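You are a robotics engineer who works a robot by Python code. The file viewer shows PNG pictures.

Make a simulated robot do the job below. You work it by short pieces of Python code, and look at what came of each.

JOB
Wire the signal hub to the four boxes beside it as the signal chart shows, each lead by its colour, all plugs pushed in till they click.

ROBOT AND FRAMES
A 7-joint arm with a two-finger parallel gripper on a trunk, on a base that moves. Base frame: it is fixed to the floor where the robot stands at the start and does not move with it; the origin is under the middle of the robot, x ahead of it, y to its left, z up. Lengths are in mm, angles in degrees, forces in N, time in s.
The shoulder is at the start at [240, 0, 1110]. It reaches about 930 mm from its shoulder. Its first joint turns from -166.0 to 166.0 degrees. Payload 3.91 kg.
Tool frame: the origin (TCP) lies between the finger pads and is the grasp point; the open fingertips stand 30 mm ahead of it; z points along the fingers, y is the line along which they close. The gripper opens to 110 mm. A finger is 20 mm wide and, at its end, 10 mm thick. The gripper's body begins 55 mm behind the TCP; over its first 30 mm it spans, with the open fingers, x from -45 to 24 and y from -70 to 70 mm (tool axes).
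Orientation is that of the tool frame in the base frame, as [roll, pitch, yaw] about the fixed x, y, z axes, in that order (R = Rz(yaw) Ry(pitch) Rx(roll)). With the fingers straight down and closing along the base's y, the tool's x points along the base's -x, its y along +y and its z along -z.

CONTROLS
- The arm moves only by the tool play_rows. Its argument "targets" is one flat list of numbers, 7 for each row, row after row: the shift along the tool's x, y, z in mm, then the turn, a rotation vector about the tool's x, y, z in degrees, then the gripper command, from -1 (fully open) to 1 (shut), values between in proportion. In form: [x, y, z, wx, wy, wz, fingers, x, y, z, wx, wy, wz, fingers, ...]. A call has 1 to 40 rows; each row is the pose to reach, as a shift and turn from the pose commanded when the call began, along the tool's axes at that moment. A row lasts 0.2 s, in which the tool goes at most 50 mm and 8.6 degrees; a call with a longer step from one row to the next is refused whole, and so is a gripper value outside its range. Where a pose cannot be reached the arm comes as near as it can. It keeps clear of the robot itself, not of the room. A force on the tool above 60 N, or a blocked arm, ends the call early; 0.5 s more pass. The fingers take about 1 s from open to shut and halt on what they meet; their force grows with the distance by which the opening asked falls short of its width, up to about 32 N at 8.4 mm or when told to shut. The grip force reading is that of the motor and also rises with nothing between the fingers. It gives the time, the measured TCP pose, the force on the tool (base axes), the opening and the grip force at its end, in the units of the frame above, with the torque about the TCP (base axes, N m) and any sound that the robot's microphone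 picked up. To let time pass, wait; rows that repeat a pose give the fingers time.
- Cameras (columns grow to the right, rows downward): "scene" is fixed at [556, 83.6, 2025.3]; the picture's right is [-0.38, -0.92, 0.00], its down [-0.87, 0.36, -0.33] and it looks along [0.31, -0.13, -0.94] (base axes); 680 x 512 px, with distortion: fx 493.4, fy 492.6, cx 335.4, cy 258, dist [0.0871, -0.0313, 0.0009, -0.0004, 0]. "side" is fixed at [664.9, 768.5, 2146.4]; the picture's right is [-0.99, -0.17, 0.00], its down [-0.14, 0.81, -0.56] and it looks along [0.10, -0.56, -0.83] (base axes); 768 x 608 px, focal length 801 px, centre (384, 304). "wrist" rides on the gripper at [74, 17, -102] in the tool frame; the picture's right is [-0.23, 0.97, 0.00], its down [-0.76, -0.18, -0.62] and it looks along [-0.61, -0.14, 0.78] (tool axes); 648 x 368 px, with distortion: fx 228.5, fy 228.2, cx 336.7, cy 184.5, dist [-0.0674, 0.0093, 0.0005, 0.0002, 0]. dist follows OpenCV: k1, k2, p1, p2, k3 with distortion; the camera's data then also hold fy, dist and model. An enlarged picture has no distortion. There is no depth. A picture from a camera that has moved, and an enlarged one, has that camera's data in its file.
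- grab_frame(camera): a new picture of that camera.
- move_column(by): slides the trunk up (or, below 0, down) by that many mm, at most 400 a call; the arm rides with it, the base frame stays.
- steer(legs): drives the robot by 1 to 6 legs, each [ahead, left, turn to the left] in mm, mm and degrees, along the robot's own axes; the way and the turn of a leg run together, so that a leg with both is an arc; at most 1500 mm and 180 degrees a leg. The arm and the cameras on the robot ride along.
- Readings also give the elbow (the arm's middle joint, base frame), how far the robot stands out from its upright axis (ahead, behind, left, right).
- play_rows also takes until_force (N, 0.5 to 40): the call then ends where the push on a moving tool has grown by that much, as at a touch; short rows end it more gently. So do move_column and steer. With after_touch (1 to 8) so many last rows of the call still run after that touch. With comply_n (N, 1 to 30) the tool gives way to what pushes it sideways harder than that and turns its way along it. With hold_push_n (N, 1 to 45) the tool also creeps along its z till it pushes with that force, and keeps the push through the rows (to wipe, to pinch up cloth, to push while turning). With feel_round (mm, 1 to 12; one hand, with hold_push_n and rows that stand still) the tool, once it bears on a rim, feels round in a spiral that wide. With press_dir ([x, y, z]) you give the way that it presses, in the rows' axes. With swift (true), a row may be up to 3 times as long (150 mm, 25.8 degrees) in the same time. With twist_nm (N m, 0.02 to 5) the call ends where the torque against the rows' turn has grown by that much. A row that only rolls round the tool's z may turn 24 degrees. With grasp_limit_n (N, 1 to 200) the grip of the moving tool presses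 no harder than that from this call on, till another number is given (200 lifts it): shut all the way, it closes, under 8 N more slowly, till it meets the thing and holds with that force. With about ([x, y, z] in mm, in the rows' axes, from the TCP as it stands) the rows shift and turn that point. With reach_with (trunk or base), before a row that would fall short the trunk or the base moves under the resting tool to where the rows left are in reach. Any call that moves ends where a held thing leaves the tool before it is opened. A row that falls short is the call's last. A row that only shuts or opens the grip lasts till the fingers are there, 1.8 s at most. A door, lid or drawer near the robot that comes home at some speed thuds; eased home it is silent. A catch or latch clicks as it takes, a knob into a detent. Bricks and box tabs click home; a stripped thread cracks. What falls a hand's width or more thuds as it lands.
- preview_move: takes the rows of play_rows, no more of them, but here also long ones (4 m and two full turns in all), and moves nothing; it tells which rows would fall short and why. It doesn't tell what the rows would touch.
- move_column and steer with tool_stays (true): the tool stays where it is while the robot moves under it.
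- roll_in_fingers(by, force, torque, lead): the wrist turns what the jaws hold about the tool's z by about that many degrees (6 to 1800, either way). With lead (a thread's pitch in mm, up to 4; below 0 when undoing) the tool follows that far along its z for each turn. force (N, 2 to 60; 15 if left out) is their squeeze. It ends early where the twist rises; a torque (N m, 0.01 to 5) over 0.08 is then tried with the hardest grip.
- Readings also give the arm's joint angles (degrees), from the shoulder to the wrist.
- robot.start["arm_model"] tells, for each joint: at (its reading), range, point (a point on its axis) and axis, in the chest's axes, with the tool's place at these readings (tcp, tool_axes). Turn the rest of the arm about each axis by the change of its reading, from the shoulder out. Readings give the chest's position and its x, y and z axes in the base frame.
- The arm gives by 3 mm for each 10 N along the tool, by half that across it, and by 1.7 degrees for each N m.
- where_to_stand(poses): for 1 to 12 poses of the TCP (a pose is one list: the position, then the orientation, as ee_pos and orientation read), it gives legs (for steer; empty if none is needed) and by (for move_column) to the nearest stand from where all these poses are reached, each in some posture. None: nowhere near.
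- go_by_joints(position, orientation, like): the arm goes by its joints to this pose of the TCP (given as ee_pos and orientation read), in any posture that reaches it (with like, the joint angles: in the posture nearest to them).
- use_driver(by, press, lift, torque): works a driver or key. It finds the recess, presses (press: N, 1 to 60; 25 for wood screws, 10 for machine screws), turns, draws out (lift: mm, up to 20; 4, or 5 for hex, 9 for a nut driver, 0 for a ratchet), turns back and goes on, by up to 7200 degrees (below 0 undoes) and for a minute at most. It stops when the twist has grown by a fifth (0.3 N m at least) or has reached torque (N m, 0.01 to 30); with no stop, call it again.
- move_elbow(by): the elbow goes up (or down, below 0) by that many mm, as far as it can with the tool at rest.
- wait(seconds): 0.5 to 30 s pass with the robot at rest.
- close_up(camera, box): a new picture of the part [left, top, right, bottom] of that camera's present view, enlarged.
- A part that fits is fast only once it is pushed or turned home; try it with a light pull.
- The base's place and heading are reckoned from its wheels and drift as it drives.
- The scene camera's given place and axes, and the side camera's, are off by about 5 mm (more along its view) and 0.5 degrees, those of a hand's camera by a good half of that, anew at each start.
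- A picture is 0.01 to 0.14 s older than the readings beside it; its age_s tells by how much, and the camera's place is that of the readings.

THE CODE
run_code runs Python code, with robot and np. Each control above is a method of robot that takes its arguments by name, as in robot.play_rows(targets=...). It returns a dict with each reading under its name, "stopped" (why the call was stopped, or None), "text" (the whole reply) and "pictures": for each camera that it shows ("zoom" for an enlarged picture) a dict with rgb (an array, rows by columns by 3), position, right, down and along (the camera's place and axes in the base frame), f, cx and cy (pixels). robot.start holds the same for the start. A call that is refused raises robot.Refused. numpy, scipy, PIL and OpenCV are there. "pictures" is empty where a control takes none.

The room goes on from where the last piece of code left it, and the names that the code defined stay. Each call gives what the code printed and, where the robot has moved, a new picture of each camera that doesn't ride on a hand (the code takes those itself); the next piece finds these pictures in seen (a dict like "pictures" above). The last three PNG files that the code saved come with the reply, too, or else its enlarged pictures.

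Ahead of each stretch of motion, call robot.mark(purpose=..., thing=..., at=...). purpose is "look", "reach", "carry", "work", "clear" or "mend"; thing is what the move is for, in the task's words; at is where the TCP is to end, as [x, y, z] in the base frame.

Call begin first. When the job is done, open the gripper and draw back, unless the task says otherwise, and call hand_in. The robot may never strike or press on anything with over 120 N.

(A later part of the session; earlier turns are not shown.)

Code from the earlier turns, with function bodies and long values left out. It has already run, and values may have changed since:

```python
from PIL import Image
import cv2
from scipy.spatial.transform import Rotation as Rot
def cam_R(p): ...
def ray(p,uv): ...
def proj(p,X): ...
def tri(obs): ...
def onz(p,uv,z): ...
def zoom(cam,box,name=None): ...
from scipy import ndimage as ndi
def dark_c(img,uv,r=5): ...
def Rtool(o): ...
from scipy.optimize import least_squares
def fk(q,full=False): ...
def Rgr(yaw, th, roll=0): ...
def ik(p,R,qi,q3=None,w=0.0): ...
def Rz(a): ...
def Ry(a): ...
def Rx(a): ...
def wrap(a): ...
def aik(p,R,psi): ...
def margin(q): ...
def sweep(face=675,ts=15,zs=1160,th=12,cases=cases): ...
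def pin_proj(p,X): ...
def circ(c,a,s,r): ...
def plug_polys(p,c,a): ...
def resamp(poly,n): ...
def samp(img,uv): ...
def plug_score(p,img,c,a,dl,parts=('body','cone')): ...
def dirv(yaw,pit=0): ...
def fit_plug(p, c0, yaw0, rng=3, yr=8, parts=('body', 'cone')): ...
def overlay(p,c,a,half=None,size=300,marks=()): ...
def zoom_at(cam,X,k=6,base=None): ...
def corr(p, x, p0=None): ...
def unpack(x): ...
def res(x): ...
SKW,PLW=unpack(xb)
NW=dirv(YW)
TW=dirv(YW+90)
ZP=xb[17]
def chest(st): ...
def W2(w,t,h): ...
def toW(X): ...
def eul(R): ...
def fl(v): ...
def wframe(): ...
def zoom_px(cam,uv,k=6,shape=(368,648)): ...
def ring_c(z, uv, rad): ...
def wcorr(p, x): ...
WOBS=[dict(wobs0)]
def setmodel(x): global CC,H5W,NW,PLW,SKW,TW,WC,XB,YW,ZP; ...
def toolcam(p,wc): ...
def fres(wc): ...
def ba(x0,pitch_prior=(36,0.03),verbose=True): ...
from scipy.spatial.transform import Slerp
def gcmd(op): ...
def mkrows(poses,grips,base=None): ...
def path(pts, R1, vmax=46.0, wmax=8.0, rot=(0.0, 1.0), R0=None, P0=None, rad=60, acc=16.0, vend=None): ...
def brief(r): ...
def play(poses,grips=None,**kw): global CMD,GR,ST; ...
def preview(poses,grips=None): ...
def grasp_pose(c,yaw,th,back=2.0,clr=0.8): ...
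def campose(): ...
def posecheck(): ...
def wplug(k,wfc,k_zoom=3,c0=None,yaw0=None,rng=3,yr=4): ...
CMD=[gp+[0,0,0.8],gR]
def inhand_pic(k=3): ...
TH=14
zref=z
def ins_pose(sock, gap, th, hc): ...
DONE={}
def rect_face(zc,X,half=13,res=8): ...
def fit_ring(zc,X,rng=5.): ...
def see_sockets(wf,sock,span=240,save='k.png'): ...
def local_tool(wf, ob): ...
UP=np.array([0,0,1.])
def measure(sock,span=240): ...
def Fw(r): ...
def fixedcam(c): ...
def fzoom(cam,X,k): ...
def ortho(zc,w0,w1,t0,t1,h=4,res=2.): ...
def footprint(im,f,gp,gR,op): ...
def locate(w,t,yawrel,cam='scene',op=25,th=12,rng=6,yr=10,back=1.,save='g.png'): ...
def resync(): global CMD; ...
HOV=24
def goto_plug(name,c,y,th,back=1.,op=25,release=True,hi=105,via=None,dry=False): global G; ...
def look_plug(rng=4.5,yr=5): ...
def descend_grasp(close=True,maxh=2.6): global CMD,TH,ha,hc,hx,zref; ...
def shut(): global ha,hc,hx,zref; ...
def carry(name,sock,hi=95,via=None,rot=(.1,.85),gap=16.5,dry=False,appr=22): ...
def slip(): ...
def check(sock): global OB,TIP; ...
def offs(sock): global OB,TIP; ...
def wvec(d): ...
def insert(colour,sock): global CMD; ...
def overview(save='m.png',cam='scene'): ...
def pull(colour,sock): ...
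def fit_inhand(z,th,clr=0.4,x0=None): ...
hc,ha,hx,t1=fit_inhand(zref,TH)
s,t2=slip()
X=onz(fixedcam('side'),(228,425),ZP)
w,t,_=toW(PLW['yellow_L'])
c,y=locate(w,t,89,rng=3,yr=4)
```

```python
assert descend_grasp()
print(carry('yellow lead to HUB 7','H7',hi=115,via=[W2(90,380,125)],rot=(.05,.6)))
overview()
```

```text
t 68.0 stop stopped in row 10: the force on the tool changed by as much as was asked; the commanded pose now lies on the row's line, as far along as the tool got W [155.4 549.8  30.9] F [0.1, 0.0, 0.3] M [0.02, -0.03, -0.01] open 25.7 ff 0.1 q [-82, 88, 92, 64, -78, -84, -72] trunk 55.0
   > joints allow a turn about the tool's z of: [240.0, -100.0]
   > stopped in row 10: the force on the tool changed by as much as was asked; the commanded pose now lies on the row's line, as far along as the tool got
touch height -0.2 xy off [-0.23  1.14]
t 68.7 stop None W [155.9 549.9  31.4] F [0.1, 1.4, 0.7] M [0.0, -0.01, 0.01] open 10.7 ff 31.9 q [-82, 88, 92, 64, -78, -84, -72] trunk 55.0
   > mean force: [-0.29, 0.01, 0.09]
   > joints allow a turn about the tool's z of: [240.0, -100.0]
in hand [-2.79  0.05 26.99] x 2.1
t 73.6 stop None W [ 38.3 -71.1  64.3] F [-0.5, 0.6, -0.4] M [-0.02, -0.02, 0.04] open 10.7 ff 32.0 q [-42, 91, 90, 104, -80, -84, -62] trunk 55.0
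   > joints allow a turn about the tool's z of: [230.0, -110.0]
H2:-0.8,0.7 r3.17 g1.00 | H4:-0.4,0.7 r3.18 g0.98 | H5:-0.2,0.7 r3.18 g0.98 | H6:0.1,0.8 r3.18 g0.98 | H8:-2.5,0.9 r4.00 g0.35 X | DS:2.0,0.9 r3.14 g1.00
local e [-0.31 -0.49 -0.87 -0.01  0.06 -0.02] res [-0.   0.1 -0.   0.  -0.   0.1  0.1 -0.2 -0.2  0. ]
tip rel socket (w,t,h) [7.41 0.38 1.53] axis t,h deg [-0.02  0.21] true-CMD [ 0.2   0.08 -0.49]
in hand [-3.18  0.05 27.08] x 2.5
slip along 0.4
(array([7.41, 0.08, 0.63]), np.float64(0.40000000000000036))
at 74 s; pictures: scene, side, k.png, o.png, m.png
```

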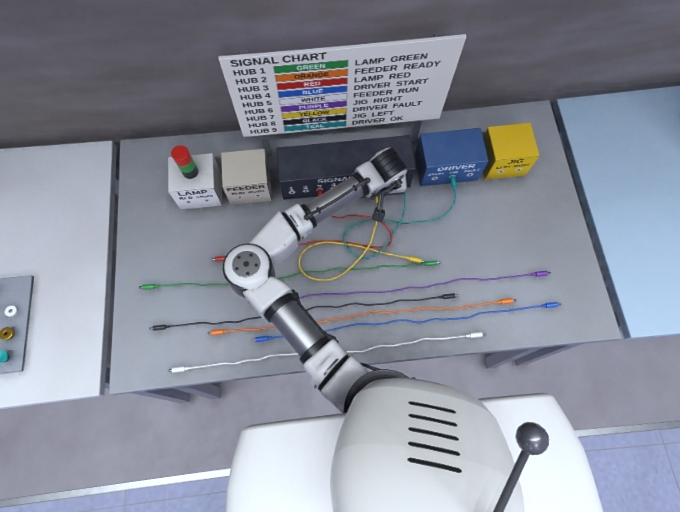

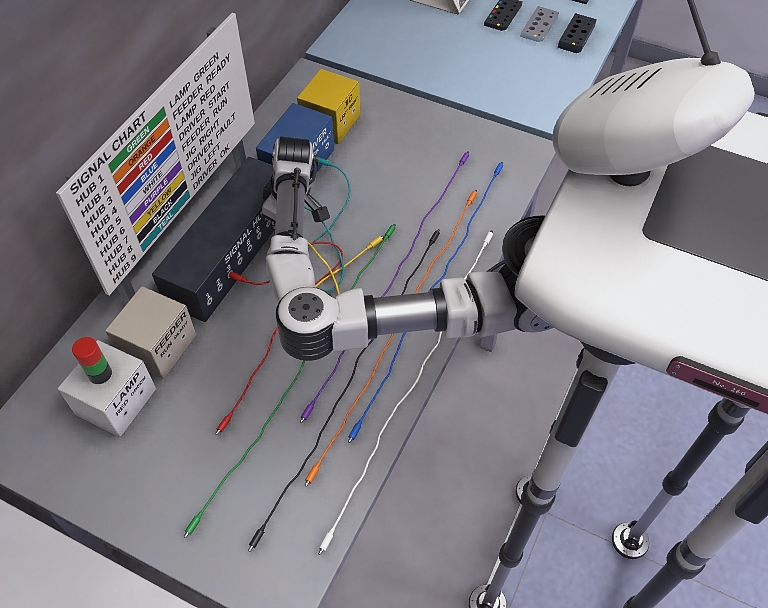

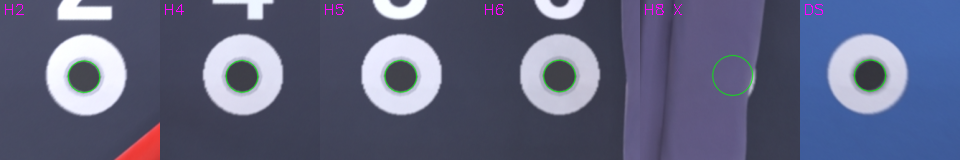

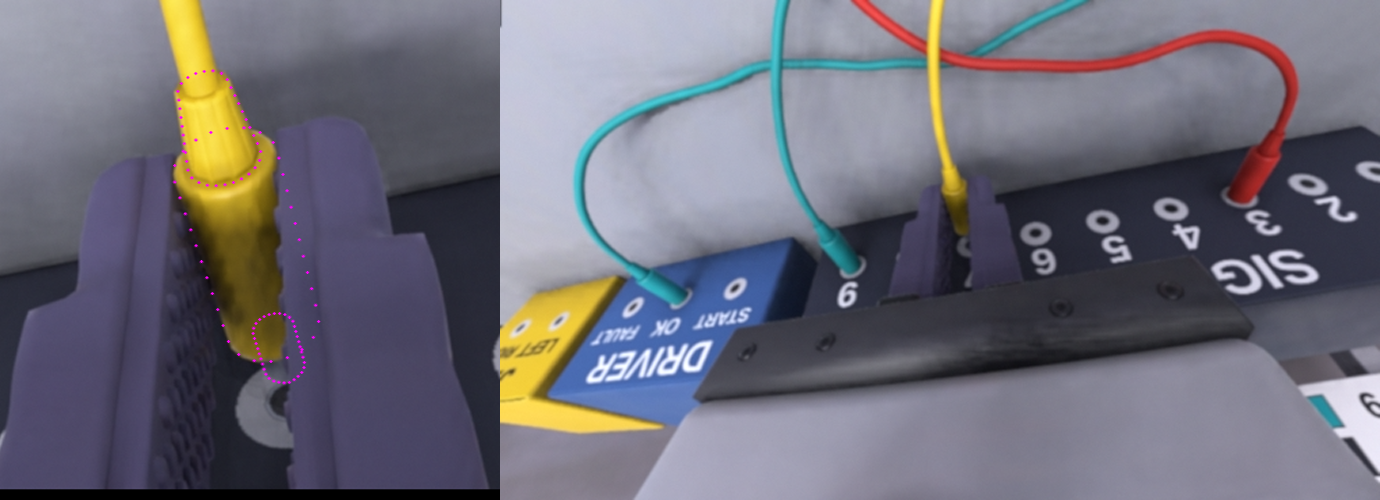

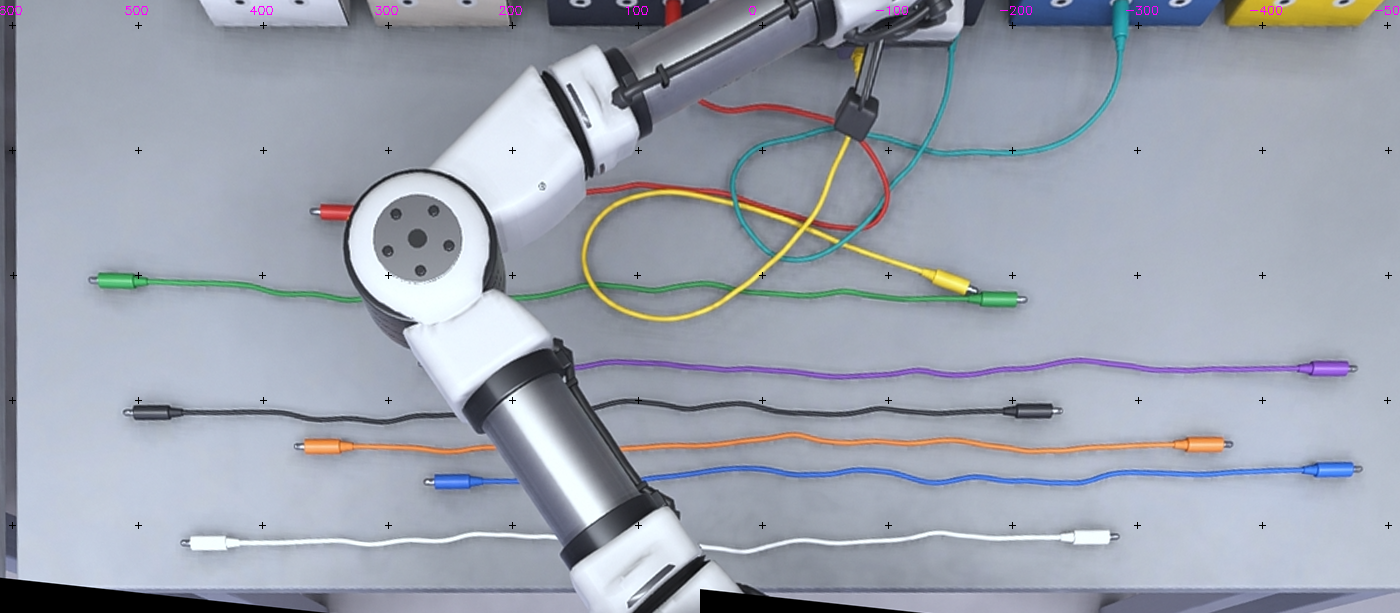

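```python
print(insert('yellow','H7'))
c,y=locate(205,-152,-110,op=20,back=3)
```

```text
t 74.4 stop None W [ 34.  -73.8  65.5] F [-0.1, 0.5, 0.2] M [-0.01, -0.01, 0.01] open 10.7 ff 31.8 q [-42, 91, 90, 103, -80, -84, -62] trunk 55.0
   > joints allow a turn about the tool's z of: [230.0, -110.0]
H2:-1.0,-0.2 r3.19 g1.00 | H4:-0.6,-0.2 r3.19 g1.00 | H5:-0.5,-0.2 r3.20 g0.98 | H6:-0.3,-0.2 r3.19 g1.00 | H8:-1.7,-1.3 r3.73 g0.27 X | DS:0.6,-0.2 r3.17 g1.00
local e [ 0.13  0.13 -0.91  0.01  0.01  0.  ] res [ 0.  -0.  -0.   0.   0.   0.2  0.  -0.2 -0.1  0.1]
tip rel socket (w,t,h) [ 2.45 -1.02  1.53] axis t,h deg [-0.02  0.15] true-CMD [ 0.23 -1.24  0.17]
at mouth [ 2.45 -1.32  0.63]
t 76.6 stop None W [ 22.9 -71.5  65.2] F [-11.6, 4.1, 0.0] M [0.1, 0.29, 0.03] open 10.7 ff 31.7 q [-40, 90, 90, 100, -80, -84, -60] trunk 55.0
   > joints allow a turn about the tool's z of: [230.0, -120.0]
   > heard: snap
H2:-1.3,1.2 r3.17 g1.00 | H4:-0.9,1.2 r3.19 g1.00 | H5:-0.6,1.2 r3.19 g0.98 | H6:-0.5,1.3 r3.19 g0.98 | H8:-0.1,1.3 r3.14 g0.60 X | DS:0.6,1.2 r3.16 g1.00
local e [ 0.12 -0.86 -0.14 -0.02 -0.01 -0.  ] res [ 0.  -0.   0.1  0.1 -0.1  0.2  0.  -0.2  0.   0.1]
tip rel socket (w,t,h) [-8.45  0.14  0.97] axis t,h deg [-0.1  -0.54] true-CMD [ 4.07 -1.12  0.5 ]
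pushed [-8.45 -0.16  0.07] [-12.29   0.51   0.  ] snap True
t 79.0 stop stopped in row 9: the force on the tool changed by as much as was asked; the commanded pose now lies on the row's line, as far along as the tool got W [ 23.2 -71.5  64.9] F [0.1, 0.4, -0.1] M [-0.02, -0.03, 0.03] open 10.7 ff 32.6 q [-41, 91, 91, 101, -80, -83, -60] trunk 54.0
   > joints allow a turn about the tool's z of: [230.0, -120.0]
   > stopped in row 9: the force on the tool changed by as much as was asked; the commanded pose now lies on the row's line, as far along as the tool got
H2:-0.4,1.1 r3.21 g1.00 | H4:-0.3,1.2 r3.20 g1.00 | H5:-0.2,1.3 r3.20 g1.00 | H6:-0.0,1.4 r3.20 g1.00 | H8:0.3,1.6 r3.14 g0.60 X | DS:1.4,1.7 r3.16 g1.00
local e [-0.17 -0.96  0.08 -0.02  0.05 -0.06] res [-0.1  0.1 -0.   0.2  0.   0.1  0.  -0.2 -0.1 -0. ]
tip rel socket (w,t,h) [-8.42  0.15  1.02] axis t,h deg [-0.01  0.09] true-CMD [-0.01 -0.52  0.97]
after pull [-8.42 -0.15  0.12] [-0.02  0.41 -0.1 ] held True
True
plug at w,t 206.1 -150.3 yaw rel -110.7 score 878
at 79 s; pictures: scene, side, k.png, g.png
```

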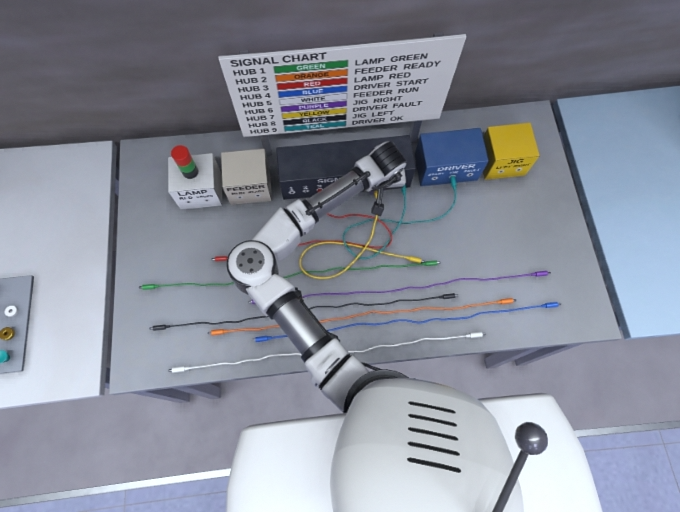

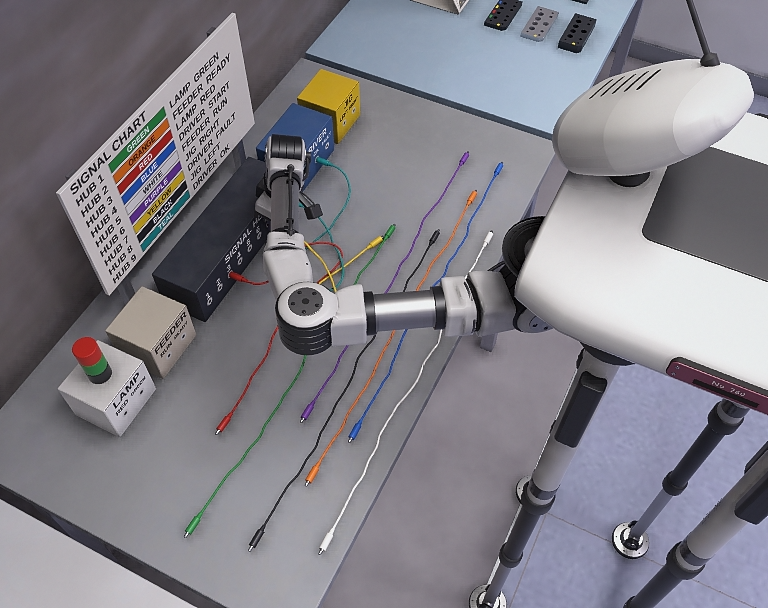

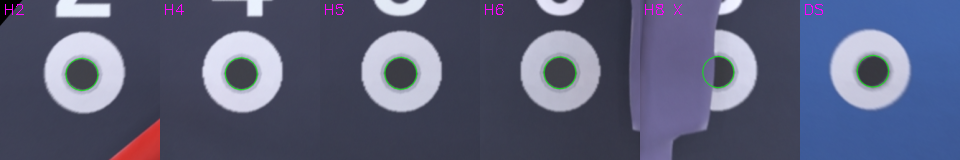

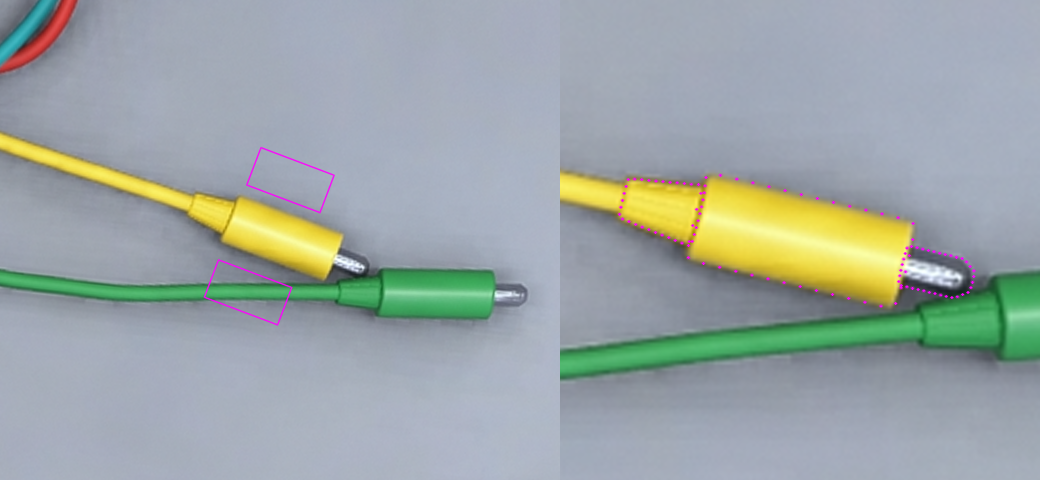

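```python
def goto_plug(name,c,y,th,back=2.,op=25,release=True,hi=110,via=None,dry=False,slide=None,rot=(.1,.92)):
    global G
    slide=np.zeros(3) if slide is None else np.array(slide,float)
    gp,gR=grasp_pose(c,y,th,back,clr=0);hov=gp+UP*HOV+slide;G=dict(c=c,y=y,th=th,back=back,op=op,name=name,slide=slide)
    p0=CMD[0].copy();a=toW(p0);b=toW(hov)
    up=W2(a[0]+10,a[1],max(hi,a[2]+45));L=np.hypot(*(a-b)[:2])
    pts=[up]+(via or [])+[W2(*(b[:2]+(a-b)[:2]*min(.12,20/L)),hi),hov]
    ps=path(pts,gR,rot=rot,rad=70)
    if dry: print(len(ps),[np.round(toW(a)).astype(int).tolist() for a,b in ps]);return preview(ps)
    pr=robot.preview_move(targets=mkrows(ps+[(gp,gR)],[gcmd(op)]*(len(ps)+1)))['text']
    if 'every row is in reach' not in pr: print(pr);raise RuntimeError('reach')
    if release:
        robot.mark(purpose='clear',thing='let go of the seated plug',at=fl(p0))
        r=play([(p0,CMD[1])],gcmd(24))
        assert r['opening']>18
    robot.mark(purpose='reach',thing=name,at=fl(gp))
    r=play(ps,[gcmd(24)]*3+[gcmd(op)]*(len(ps)-3));assert not r['stopped']
    look_plug()
def descend_grasp(close=True,maxh=2.0):
    global CMD,hc,ha,hx,TH,zref
    TH=G['th'];gp,gR=grasp_pose(G['c1'],G['y1'],TH,G['back'],clr=0);p0,R0=CMD;sd=G['slide']
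    sl=Slerp([0,1],Rot.from_matrix([R0,gR]));ps=[];L=np.linalg.norm(sd)
    h0=p0[2]-gp[2];hs=[h0-4,h0-9,h0-14,h0-18]+([3.6,2.2,1.0,0,-1,-2,-3,-4] if L==0 else [3.])
    for i,h in enumerate(hs):
        u=min(1,(i+1)/3);q=p0+(gp+sd-p0)*u;q[2]=gp[2]+h;ps.append((q,sl(u).as_matrix()))
    if L>0:
        n=int(np.ceil(L/4.8));ps+=[(gp+sd*(1-u)+UP*1.3,gR) for u in np.arange(1,n+1)/n]+[(gp+UP*h,gR) for h in(.3,-.7,-1.7,-2.7,-3.7)]
    r=play(ps,gcmd(G['op']),until_force=2.5)
    resync();h=CMD[0][2]-gp[2];off=(CMD[0]-gp)[:2];print('touch height',round(h,2),'xy off',off)
    if (not r['stopped'] and Fw(r)[2]<1.5) or h>maxh or np.linalg.norm(off)>3.5: print('NOT closing');return False
    if close: return shut()
goto_plug('yellow lead, second plug',c,y,4,back=2.,op=21,slide=-35*dirv(y),hi=118)
```

```text
t 79.8 stop None W [ 23.2 -71.5  64.9] F [0.4, 0.3, -0.3] M [0.01, 0.0, 0.02] open 24.5 ff 0.1 q [-41, 91, 91, 101, -80, -83, -60] trunk 54.0
   > mean force: [0.33, 0.01, 0.11]
   > joints allow a turn about the tool's z of: [230.0, -120.0]
t 83.8 stop None W [ 192.6 -114.7   52.6] F [0.0, -0.4, 0.2] M [0.01, 0.01, 0.01] open 21.1 ff 0.1 q [-45, 88, 90, 124, -90, -88, 33] trunk 54.0
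   > joints allow a turn about the tool's z of: [140.0, -200.0]
cam-tool minus CMD [-1.13  0.14 -0.81] [-0.16  0.02 -0.08] | reading minus CMD [-0.61 -0.93 -1.99] [-0.14 -0.02 -0.11]
plug shift [0.12 1.03 0.  ] yaw -0.2 score 877
at 84 s; pictures: scene, side, o.png
```

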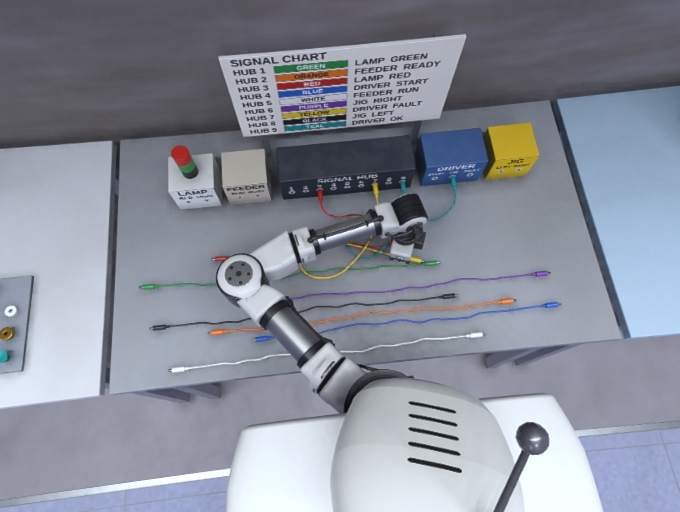

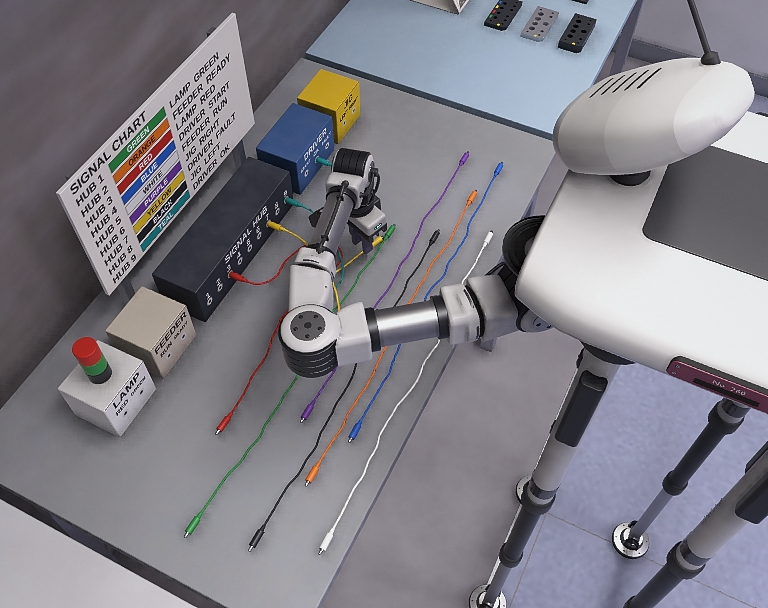

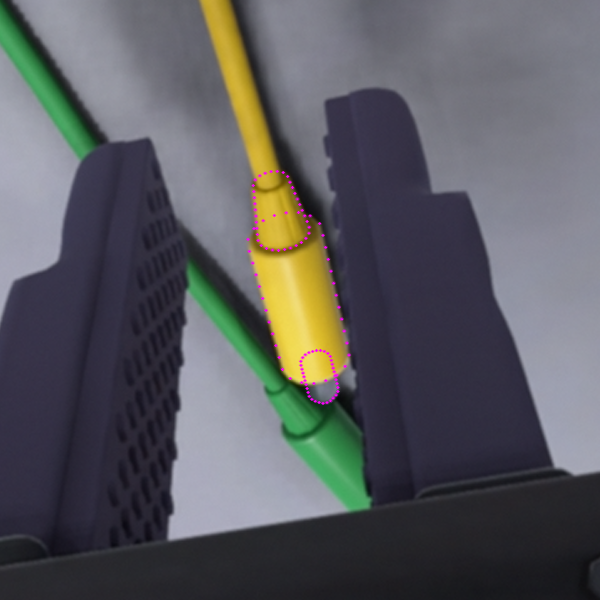

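```python
CMD[0][2]+=G['dz']*.8
descend_grasp(close=False)
z=inhand_pic(3);Image.fromarray(cv2.resize(z['rgb'],None,fx=1.5,fy=1.5,interpolation=cv2.INTER_CUBIC)).save('o.png')
```

```text
t 87.6 stop stopped in row 16: the force on the tool changed by as much as was asked; the commanded pose now lies on the row's line, as far along as the tool got W [ 203.1 -146.    29.9] F [0.1, 0.7, 1.5] M [-0.01, -0.01, 0.02] open 21.1 ff 0.0 q [-41, 87, 93, 124, -88, -86, 28] trunk 55.0
   > joints allow a turn about the tool's z of: [140.0, -200.0]
   > stopped in row 16: the force on the tool changed by as much as was asked; the commanded pose now lies on the row's line, as far along as the tool got
touch height -0.08 xy off [ 0.16 -0.74]
at 88 s; pictures: scene, side, o.png
```

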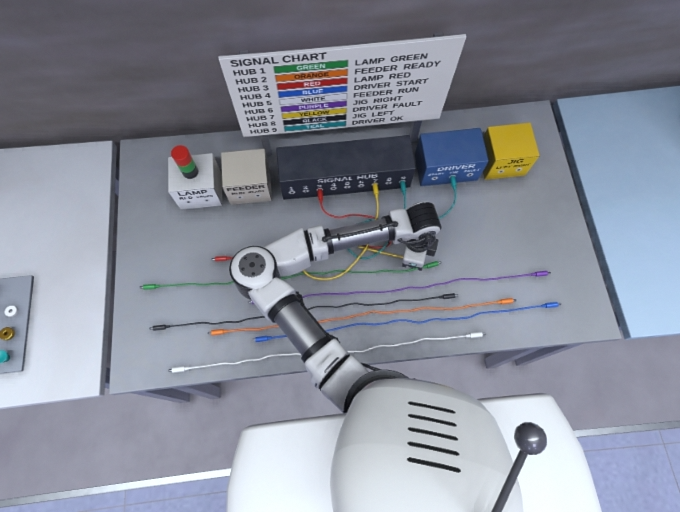

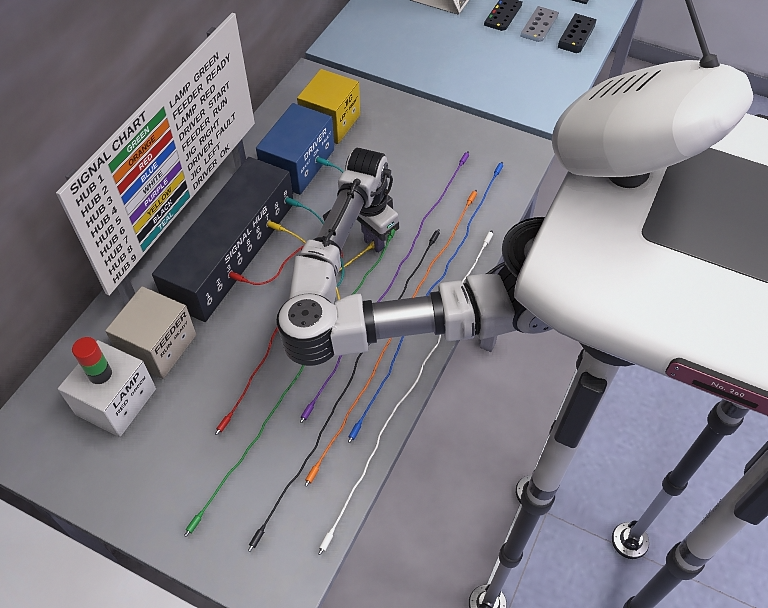

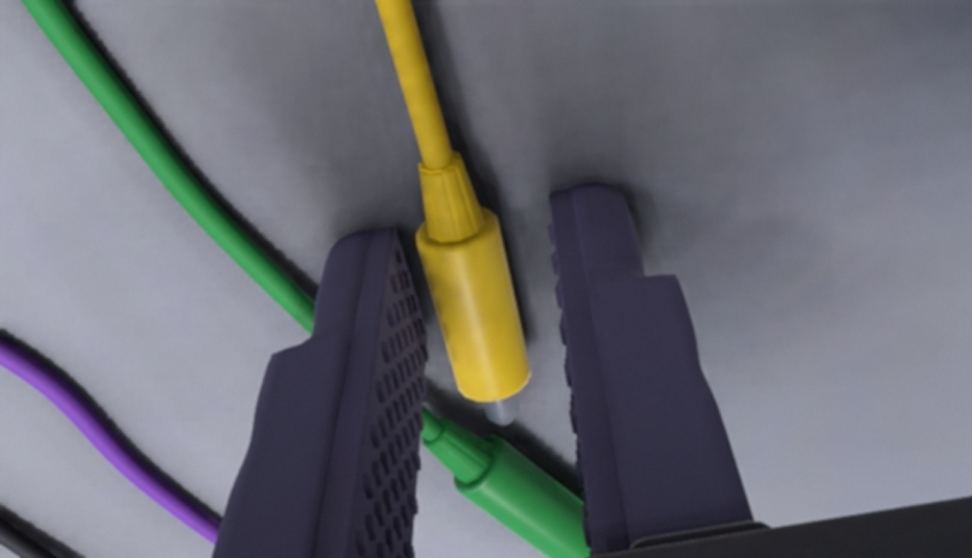

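```python
assert shut()
print(carry('yellow lead to DRIVER FAULT','DF',hi=92,rot=(.15,.9)))
overview()
```

```text
t 88.4 stop None W [ 203.1 -146.    29.9] F [0.4, -0.2, -0.5] M [0.0, 0.04, 0.03] open 10.6 ff 31.6 q [-41, 87, 93, 124, -88, -86, 28] trunk 55.0
   > mean force: [0.23, 0.02, -0.36]
   > joints allow a turn about the tool's z of: [140.0, -200.0]
in hand [-2.94  0.05 25.29] x 2.6
t 93.0 stop None W [  35.9 -321.2   66.5] F [-0.4, 0.1, 1.1] M [0.03, -0.02, -0.03] open 10.6 ff 31.6 q [-4, 92, 92, 73, -89, -88, -69] trunk 55.0
   > joints allow a turn about the tool's z of: [240.0, -100.0]
DS:0.2,2.3 r3.18 g1.00 | JL:1.6,2.3 r3.16 g1.00 | JR:2.0,2.3 r3.14 g1.00
local e [-0.92 -1.31  0.41 -0.03  0.03  0.  ] res [-0.1 -0.   0.  -0.  -0.  -0. ]
tip rel socket (w,t,h) [ 7.27 -0.99  2.76] axis t,h deg [-0.17 -0.11] true-CMD [-0.08 -1.27  0.91]
in hand [-3.23  0.05 25.31] x 2.9
slip along 0.3
(array([ 7.27, -1.29,  1.86]), np.float64(0.2999999999999998))
at 93 s; pictures: scene, side, k.png, o.png, m.png
```

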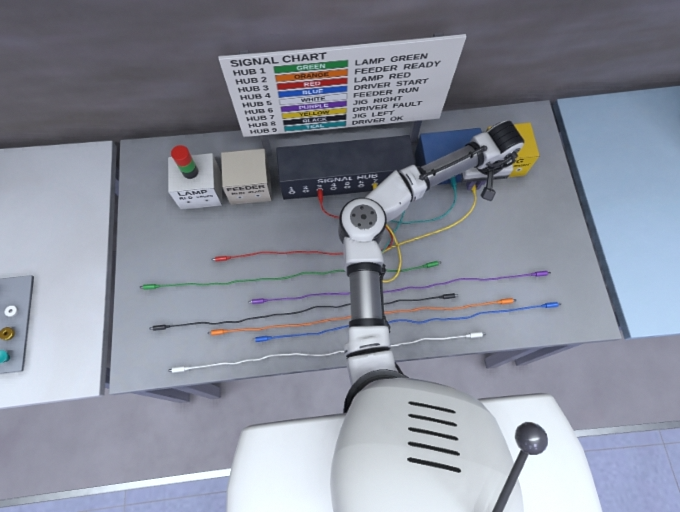

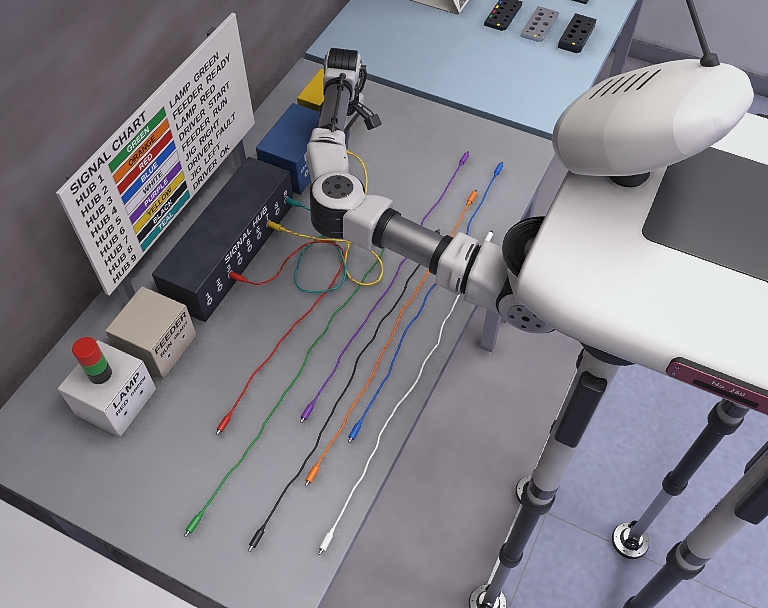

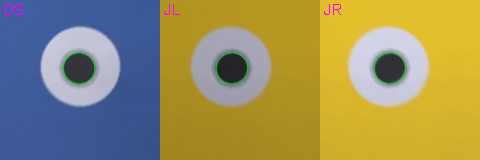

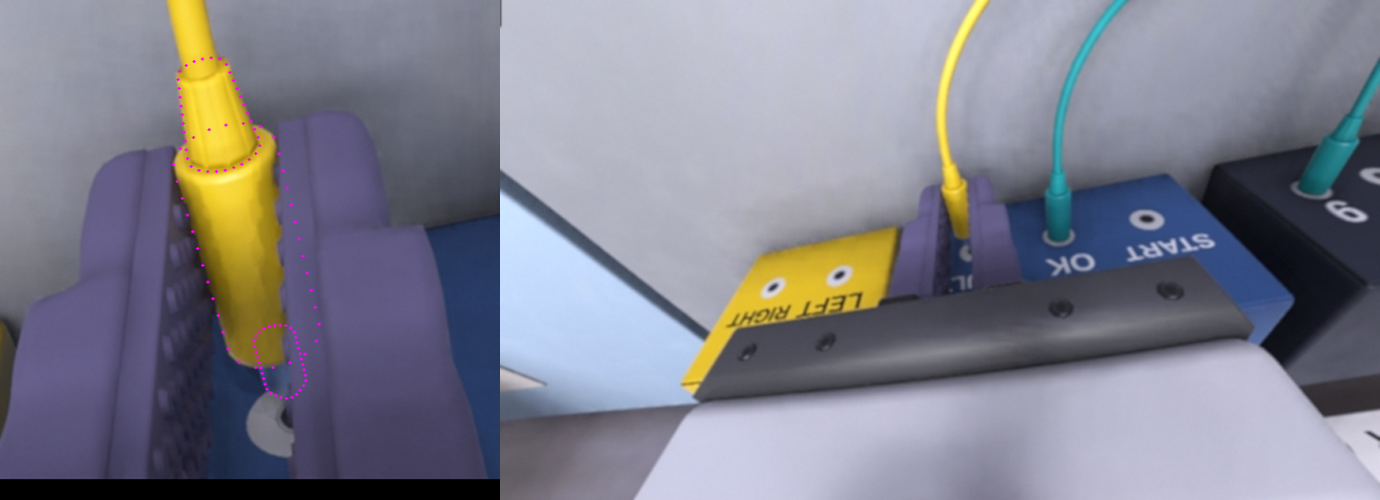

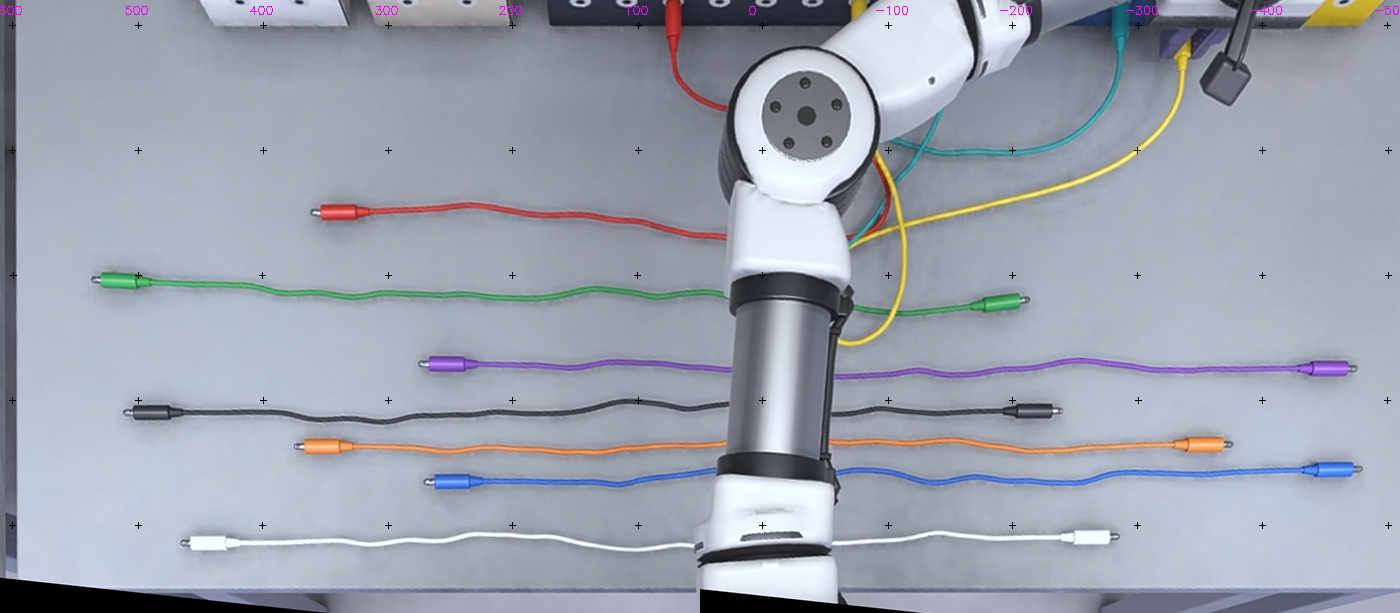

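```python
print(insert('yellow','DF'))
def patch(zc,X,hw,h0,h1,res=6):
    a,b=np.meshgrid(np.arange(-hw*res,hw*res+1)/res,np.arange(h1*res,h0*res-1,-1)/res)
    uv=pin_proj(zc,X-a.reshape(-1,1)*TW+b.reshape(-1,1)*UP).astype(np.float32)
    return cv2.remap(zc['rgb'],uv[:,0].reshape(a.shape),uv[:,1].reshape(a.shape),cv2.INTER_LINEAR)
def local_cam(ob):
    p=next(iter(ob.values()))[0]
    def res(e):
        q=wcorr(p,WC+e);M=cam_R(q);r=[]
        for k,(z,uv) in ob.items():
            c=M@(SKW[k]-q['position']);r+=list((np.array([z['f']*c[0]/c[2]+z['cx'],z['f']*c[1]/c[2]+z['cy']])-uv)*c[2]/z['f']/.15)
        return np.r_[r,e[:3]/1.5,e[3:]/.15]
    return least_squares(res,np.zeros(6),loss='soft_l1').x
CAND=[]
for ob in WOBS[2:]:
    e=local_cam(ob)
    for k,(z,uv) in ob.items():
        zc=wcorr(z,WC+e);v=ray(zc,uv);X=zc['position']+v*((SKW[k]-zc['position'])@NW)/(v@NW)
        CAND.append((k,patch(zc,X,16,-9,26),(SKW[k]-zc['position'])@TW))
tiles=[]
for i,(k,im,d) in enumerate(CAND):
    t=im.copy();cv2.putText(t,f'{i} {k} {d:.0f}',(3,205),0,.5,(255,0,255),1);tiles.append(t)
tiles+=[np.zeros_like(tiles[0])]*(-len(tiles)%7)
Image.fromarray(np.vstack([np.hstack(tiles[i:i+7]) for i in range(0,len(tiles),7)])).save('t.png')
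```

```text
t 93.7 stop None W [  29.8 -320.    64.2] F [0.2, 0.8, 0.0] M [-0.01, -0.03, 0.02] open 10.6 ff 32.1 q [-4, 92, 92, 72, -89, -88, -68] trunk 55.0
   > joints allow a turn about the tool's z of: [240.0, -100.0]
DS:1.4,1.7 r3.20 g1.00 | JL:1.7,2.3 r3.16 g1.00 | JR:1.9,2.5 r3.16 g1.00
local e [-1.28 -1.03  1.43 -0.04  0.04 -0.11] res [-0.1  0.2  0.  -0.2 -0.  -0.2]
tip rel socket (w,t,h) [2.55 1.02 1.32] axis t,h deg [-0.2  -0.04] true-CMD [ 0.1  -0.53  1.3 ]
at mouth [2.55 0.72 0.42]
t 96.0 stop None W [  19.5 -321.4   64.4] F [-8.3, 2.9, 3.7] M [0.06, 0.08, -0.01] open 10.6 ff 32.0 q [-2, 91, 91, 68, -89, -88, -65] trunk 55.0
   > joints allow a turn about the tool's z of: [230.0, -100.0]
   > heard: snap
DS:-0.1,0.5 r3.17 g1.00 | JL:1.5,0.8 r3.15 g1.00 | JR:1.9,0.8 r3.15 g1.00
local e [-0.68 -0.2  -0.83 -0.01  0.02 -0.04] res [ 0.1  0.1 -0.2 -0.   0.1 -0.1]
tip rel socket (w,t,h) [-8.25  0.21  0.9 ] axis t,h deg [-0.31 -0.39] true-CMD [ 4.3  -0.71  1.39]
pushed [-8.25 -0.09  0.  ] [-8.79  0.33  3.7 ] snap True
t 97.5 stop stopped in row 5: the force on the tool changed by as much as was asked; the commanded pose now lies on the row's line, as far along as the tool got W [  19.6 -321.2   64.2] F [-0.6, -2.0, 1.4] M [-0.06, 0.0, -0.06] open 10.6 ff 32.0 q [-3, 92, 91, 69, -88, -88, -66] trunk 54.0
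   > joints allow a turn about the tool's z of: [230.0, -110.0]
   > stopped in row 5: the force on the tool changed by as much as was asked; the commanded pose now lies on the row's line, as far along as the tool got
DS:-1.0,1.8 r3.18 g1.00 | JL:0.9,1.7 r3.15 g1.00 | JR:1.5,1.8 r3.15 g1.00
local e [-0.07 -1.   -0.47 -0.02  0.01  0.  ] res [ 0.  -0.   0.1 -0.  -0.1 -0. ]
tip rel socket (w,t,h) [-8.4   0.14  0.97] axis t,h deg [-0.29 -0.06] true-CMD [-0.18  0.18  0.9 ]
after pull [-8.4  -0.16  0.07] [ 0.01 -2.09  1.4 ] held True
True
at 98 s; pictures: scene, side, k.png, t.png
```

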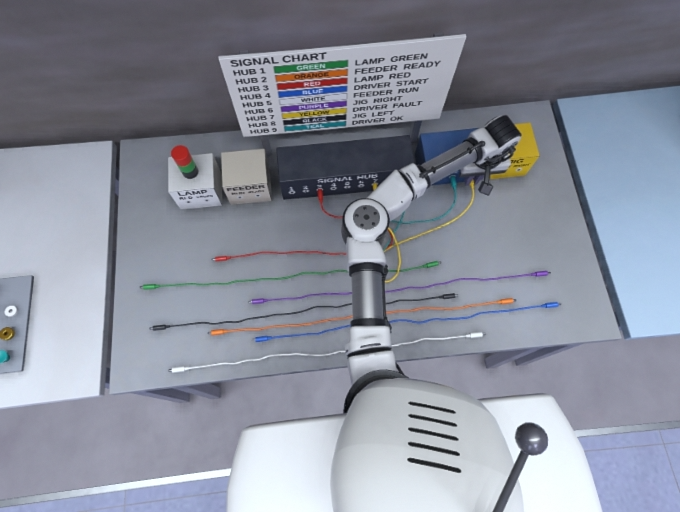

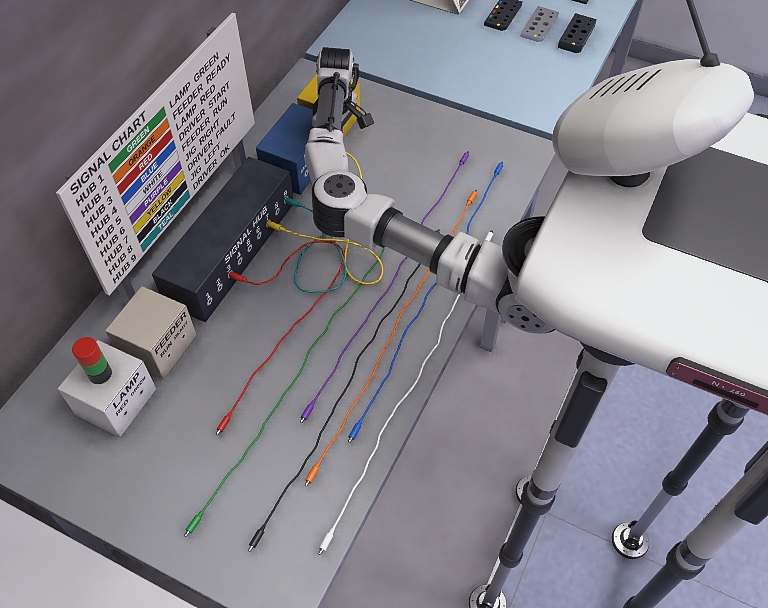

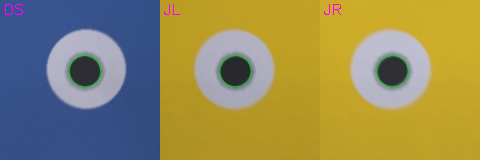

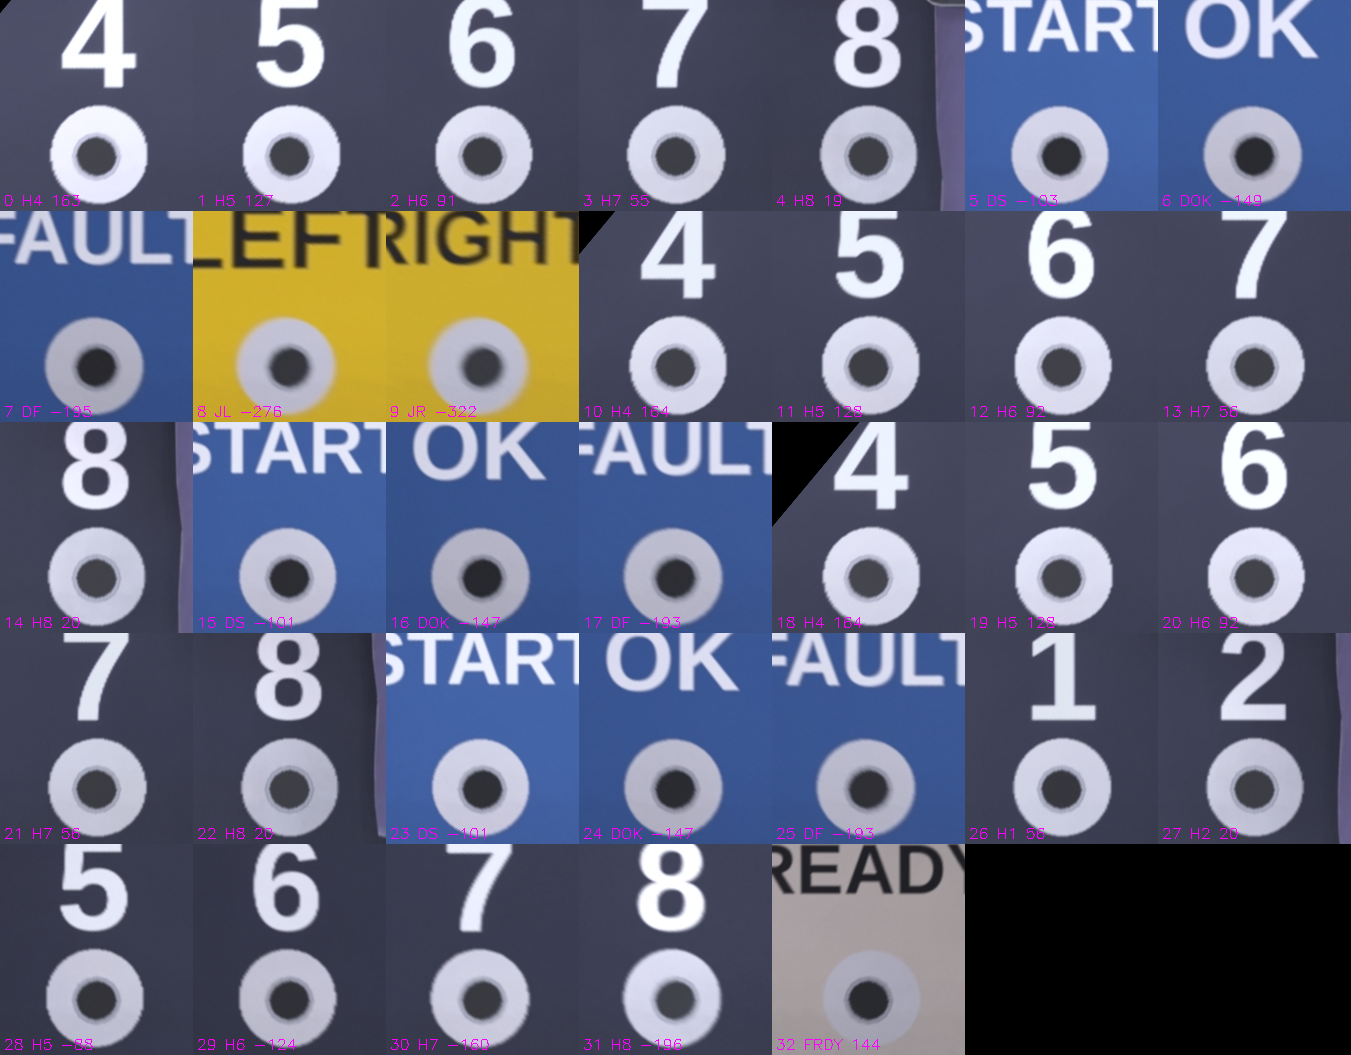

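```python
TPL={}
def labbox(k): return (8,10,27) if k[0]=='H' else (15,15,27)
def learn(ob):
    ob={k:v for k,v in ob.items() if k in SKW}
    if len(ob)<2: return
    e=local_cam(ob)
    for k,(z,uv) in ob.items():
        zc=wcorr(z,WC+e);v=ray(zc,uv);X=zc['position']+v*((SKW[k]-zc['position'])@NW)/(v@NW)+NW*.25
        hw,h0,h1=labbox(k);d=(SKW[k]-zc['position'])@TW
        # skip labels that the fingers or the gripper's body may hide
        ok=d>10 or d<-85
        cs=pin_proj(zc,np.array([X+TW*a+UP*b for a in(-hw,hw) for b in(h0,h1)]));H,W=z['rgb'].shape[:2]
        if not ok or cs.min()<0 or cs[:,0].max()>W-1 or cs[:,1].max()>H-1: continue
        if k not in TPL or abs(d)<abs(TPL[k][1])-5: TPL[k]=(patch(zc,X,hw,h0,h1),d)
for ob in WOBS[2:]+[OB]: learn(ob)
def PT(k): return SKW[k] if k in SKW else SKW[k[4:]]+NW*.25+UP*19
def fit_label(zc,k):
    hw,h0,h1=labbox(k);X=SKW[k]+NW*.25;g=lambda a:cv2.GaussianBlur(a.astype(np.float32).mean(2),(0,0),1.5)
    im=patch(zc,X,hw+5,h0-5,h1+5);m=cv2.matchTemplate(g(im),g(TPL[k][0]),cv2.TM_CCOEFF_NORMED)
    j,i=np.unravel_index(m.argmax(),m.shape)
    if not(0<i<m.shape[1]-1 and 0<j<m.shape[0]-1): return None,0
    sp=lambda a,b,c:.5*(a-c)/(a-2*b+c)
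    di=(i+sp(*m[j,i-1:i+2])-30)/6;dj=(j+sp(*m[j-1:j+2,i])-30)/6
    return PT('lab:'+k)-di*TW-dj*UP,m.max()
def see_sockets(wf,sock,span=240,save=None):
    wfc=wcorr(wf,WC);ob={};txt=[]
    for k,X in SKW.items():
        d=(X-SKW[sock])@TW
        if k==sock or abs(d)>span: continue
        uv=proj(wfc,X+UP*8)
        if not(25<uv[0]<623 and 15<uv[1]<350): continue
        if k in DONE and k not in TPL: continue
        z=zoom_px('wrist',uv,5);zc=wcorr(z,WC)
        if k not in DONE:
            Y,rad,good,con,t=fit_ring(zc,X);ok=good>.75 and 2.9<rad<3.5 and con>25
            if ok: ob[k]=(z,pin_proj(zc,Y[None])[0]);txt.append(f'{k}:{(Y-X)@TW:.1f},{(Y-X)[2]:.1f}')
        if k in TPL:
            Y,s=fit_label(zc,k)
            if s>.93: ob['lab:'+k]=(z,pin_proj(zc,Y[None])[0]);D=Y-PT('lab:'+k);txt.append(f'l{k}:{D@TW:.1f},{D[2]:.1f}')
    if VERB: print(' | '.join(txt))
    return ob
def local_tool(wf,ob):
    def res(e):
        q=wcorr(wf,WC+e);M=cam_R(q);r=[]
        for k,(p,uv) in ob.items():
            X=PT(k);c=M@(X-q['position']);sg=(0.12 if k in SKW else .18)*(1+(abs((X-q['position'])@TW)/120)**2)
            r+=list((np.array([p['f']*c[0]/c[2]+p['cx'],p['f']*c[1]/c[2]+p['cy']])-uv)*c[2]/p['f']/sg)
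        return np.r_[r,e[:3]/1.5,e[3:]/.15]
    s=least_squares(res,np.zeros(6),loss='soft_l1');q=wcorr(wf,WC+s.x);tc=toolcam(wf,WC)
    R=cam_R(q).T@cam_R(tc);P=q['position']-R@tc['position']
    print('  local e',s.x,'n',len(ob),'max res',round(np.abs(s.fun[:-6]).max(),1) if ob else None)
    return P,R
VERB=True
offs('DF');print({k:round(v[1]) for k,v in TPL.items()})
c,y=locate(149,339,91,rng=4,yr=5)
```

```text
DS:-1.0,1.7 | lDS:-1.0,1.5 | lDOK:-0.7,1.7 | JL:0.9,1.8 | lJL:0.9,1.5 | JR:1.5,1.8 | lJR:1.5,1.5
  local e [ 0.08 -1.08 -0.48 -0.    0.05  0.01] n 7 max res 0.6
tip rel socket (w,t,h) [-8.39  0.19  0.96] axis t,h deg [-0.31 -0.05] true-CMD [0.47 0.25 0.25]
{'H4': 163, 'H5': -88, 'H6': 91, 'H7': 55, 'H8': 19, 'DS': 76, 'DOK': -149, 'DF': -195, 'JL': -97, 'JR': -143, 'H1': 56, 'H2': 20, 'FRDY': 144}
plug at w,t 150.5 338.5 yaw rel 91.2 score 852
at 98 s; pictures: g.png
```

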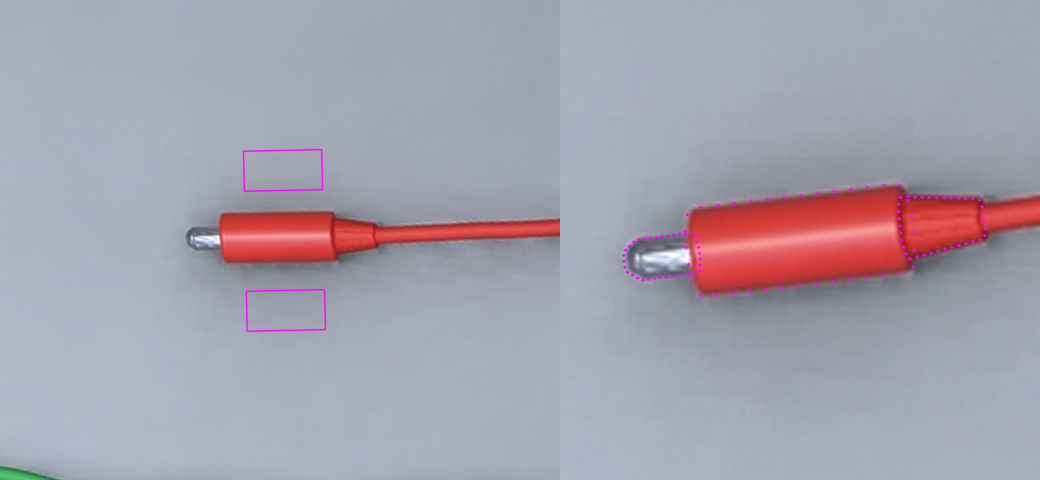

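```python
VERB=False
goto_plug('red lead, second plug',c,y,15,back=2.,hi=128)
CMD[0][2]+=G['dz']*.8
assert G['score']>600
assert descend_grasp()
overview()
```

```text
t 98.3 stop None W [  18.6 -318.8   63.1] F [0.1, 0.6, 0.2] M [0.01, 0.04, 0.0] open 23.6 ff 0.1 q [-3, 91, 91, 69, -88, -88, -66] trunk 54.0
   > mean force: [-0.83, -1.74, 1.4]
   > joints allow a turn about the tool's z of: [230.0, -110.0]
t 102.8 stop None W [150.6 329.5  58. ] F [-0.1, 0.2, 0.5] M [-0.01, 0.02, 0.01] open 24.6 ff 0.1 q [-83, 95, 94, 104, -79, -90, -111] trunk 54.0
   > joints allow a turn about the tool's z of: [280.0, -70.0]
cam-tool minus CMD [0.91 1.04 3.23] [ 0.29  0.17 -0.28] | reading minus CMD [-0.06  0.78  2.47] [ 0.44  0.07 -0.25]
plug shift [0.3  1.03 0.  ] yaw -0.4 score 649
t 104.9 stop stopped in row 8: the force on the tool changed by as much as was asked; the commanded pose now lies on the row's line, as far along as the tool got W [150.9 330.8  30.7] F [-0.7, -0.7, 0.5] M [-0.01, 0.01, -0.01] open 24.6 ff 0.0 q [-83, 92, 96, 104, -77, -89, -112] trunk 56.0
   > joints allow a turn about the tool's z of: [280.0, -60.0]
   > stopped in row 8: the force on the tool changed by as much as was asked; the commanded pose now lies on the row's line, as far along as the tool got
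touch height -0.12 xy off [0.42 1.93]
t 105.6 stop None W [150.1 330.2  31.3] F [0.2, -1.0, 0.1] M [0.02, -0.03, -0.02] open 10.5 ff 32.0 q [-83, 92, 96, 103, -77, -89, -112] trunk 56.0
   > mean force: [-0.12, -0.22, 0.38]
   > joints allow a turn about the tool's z of: [280.0, -60.0]
in hand [-0.59  0.05 27.04] x -0.2
at 106 s; pictures: scene, side, o.png, m.png
```

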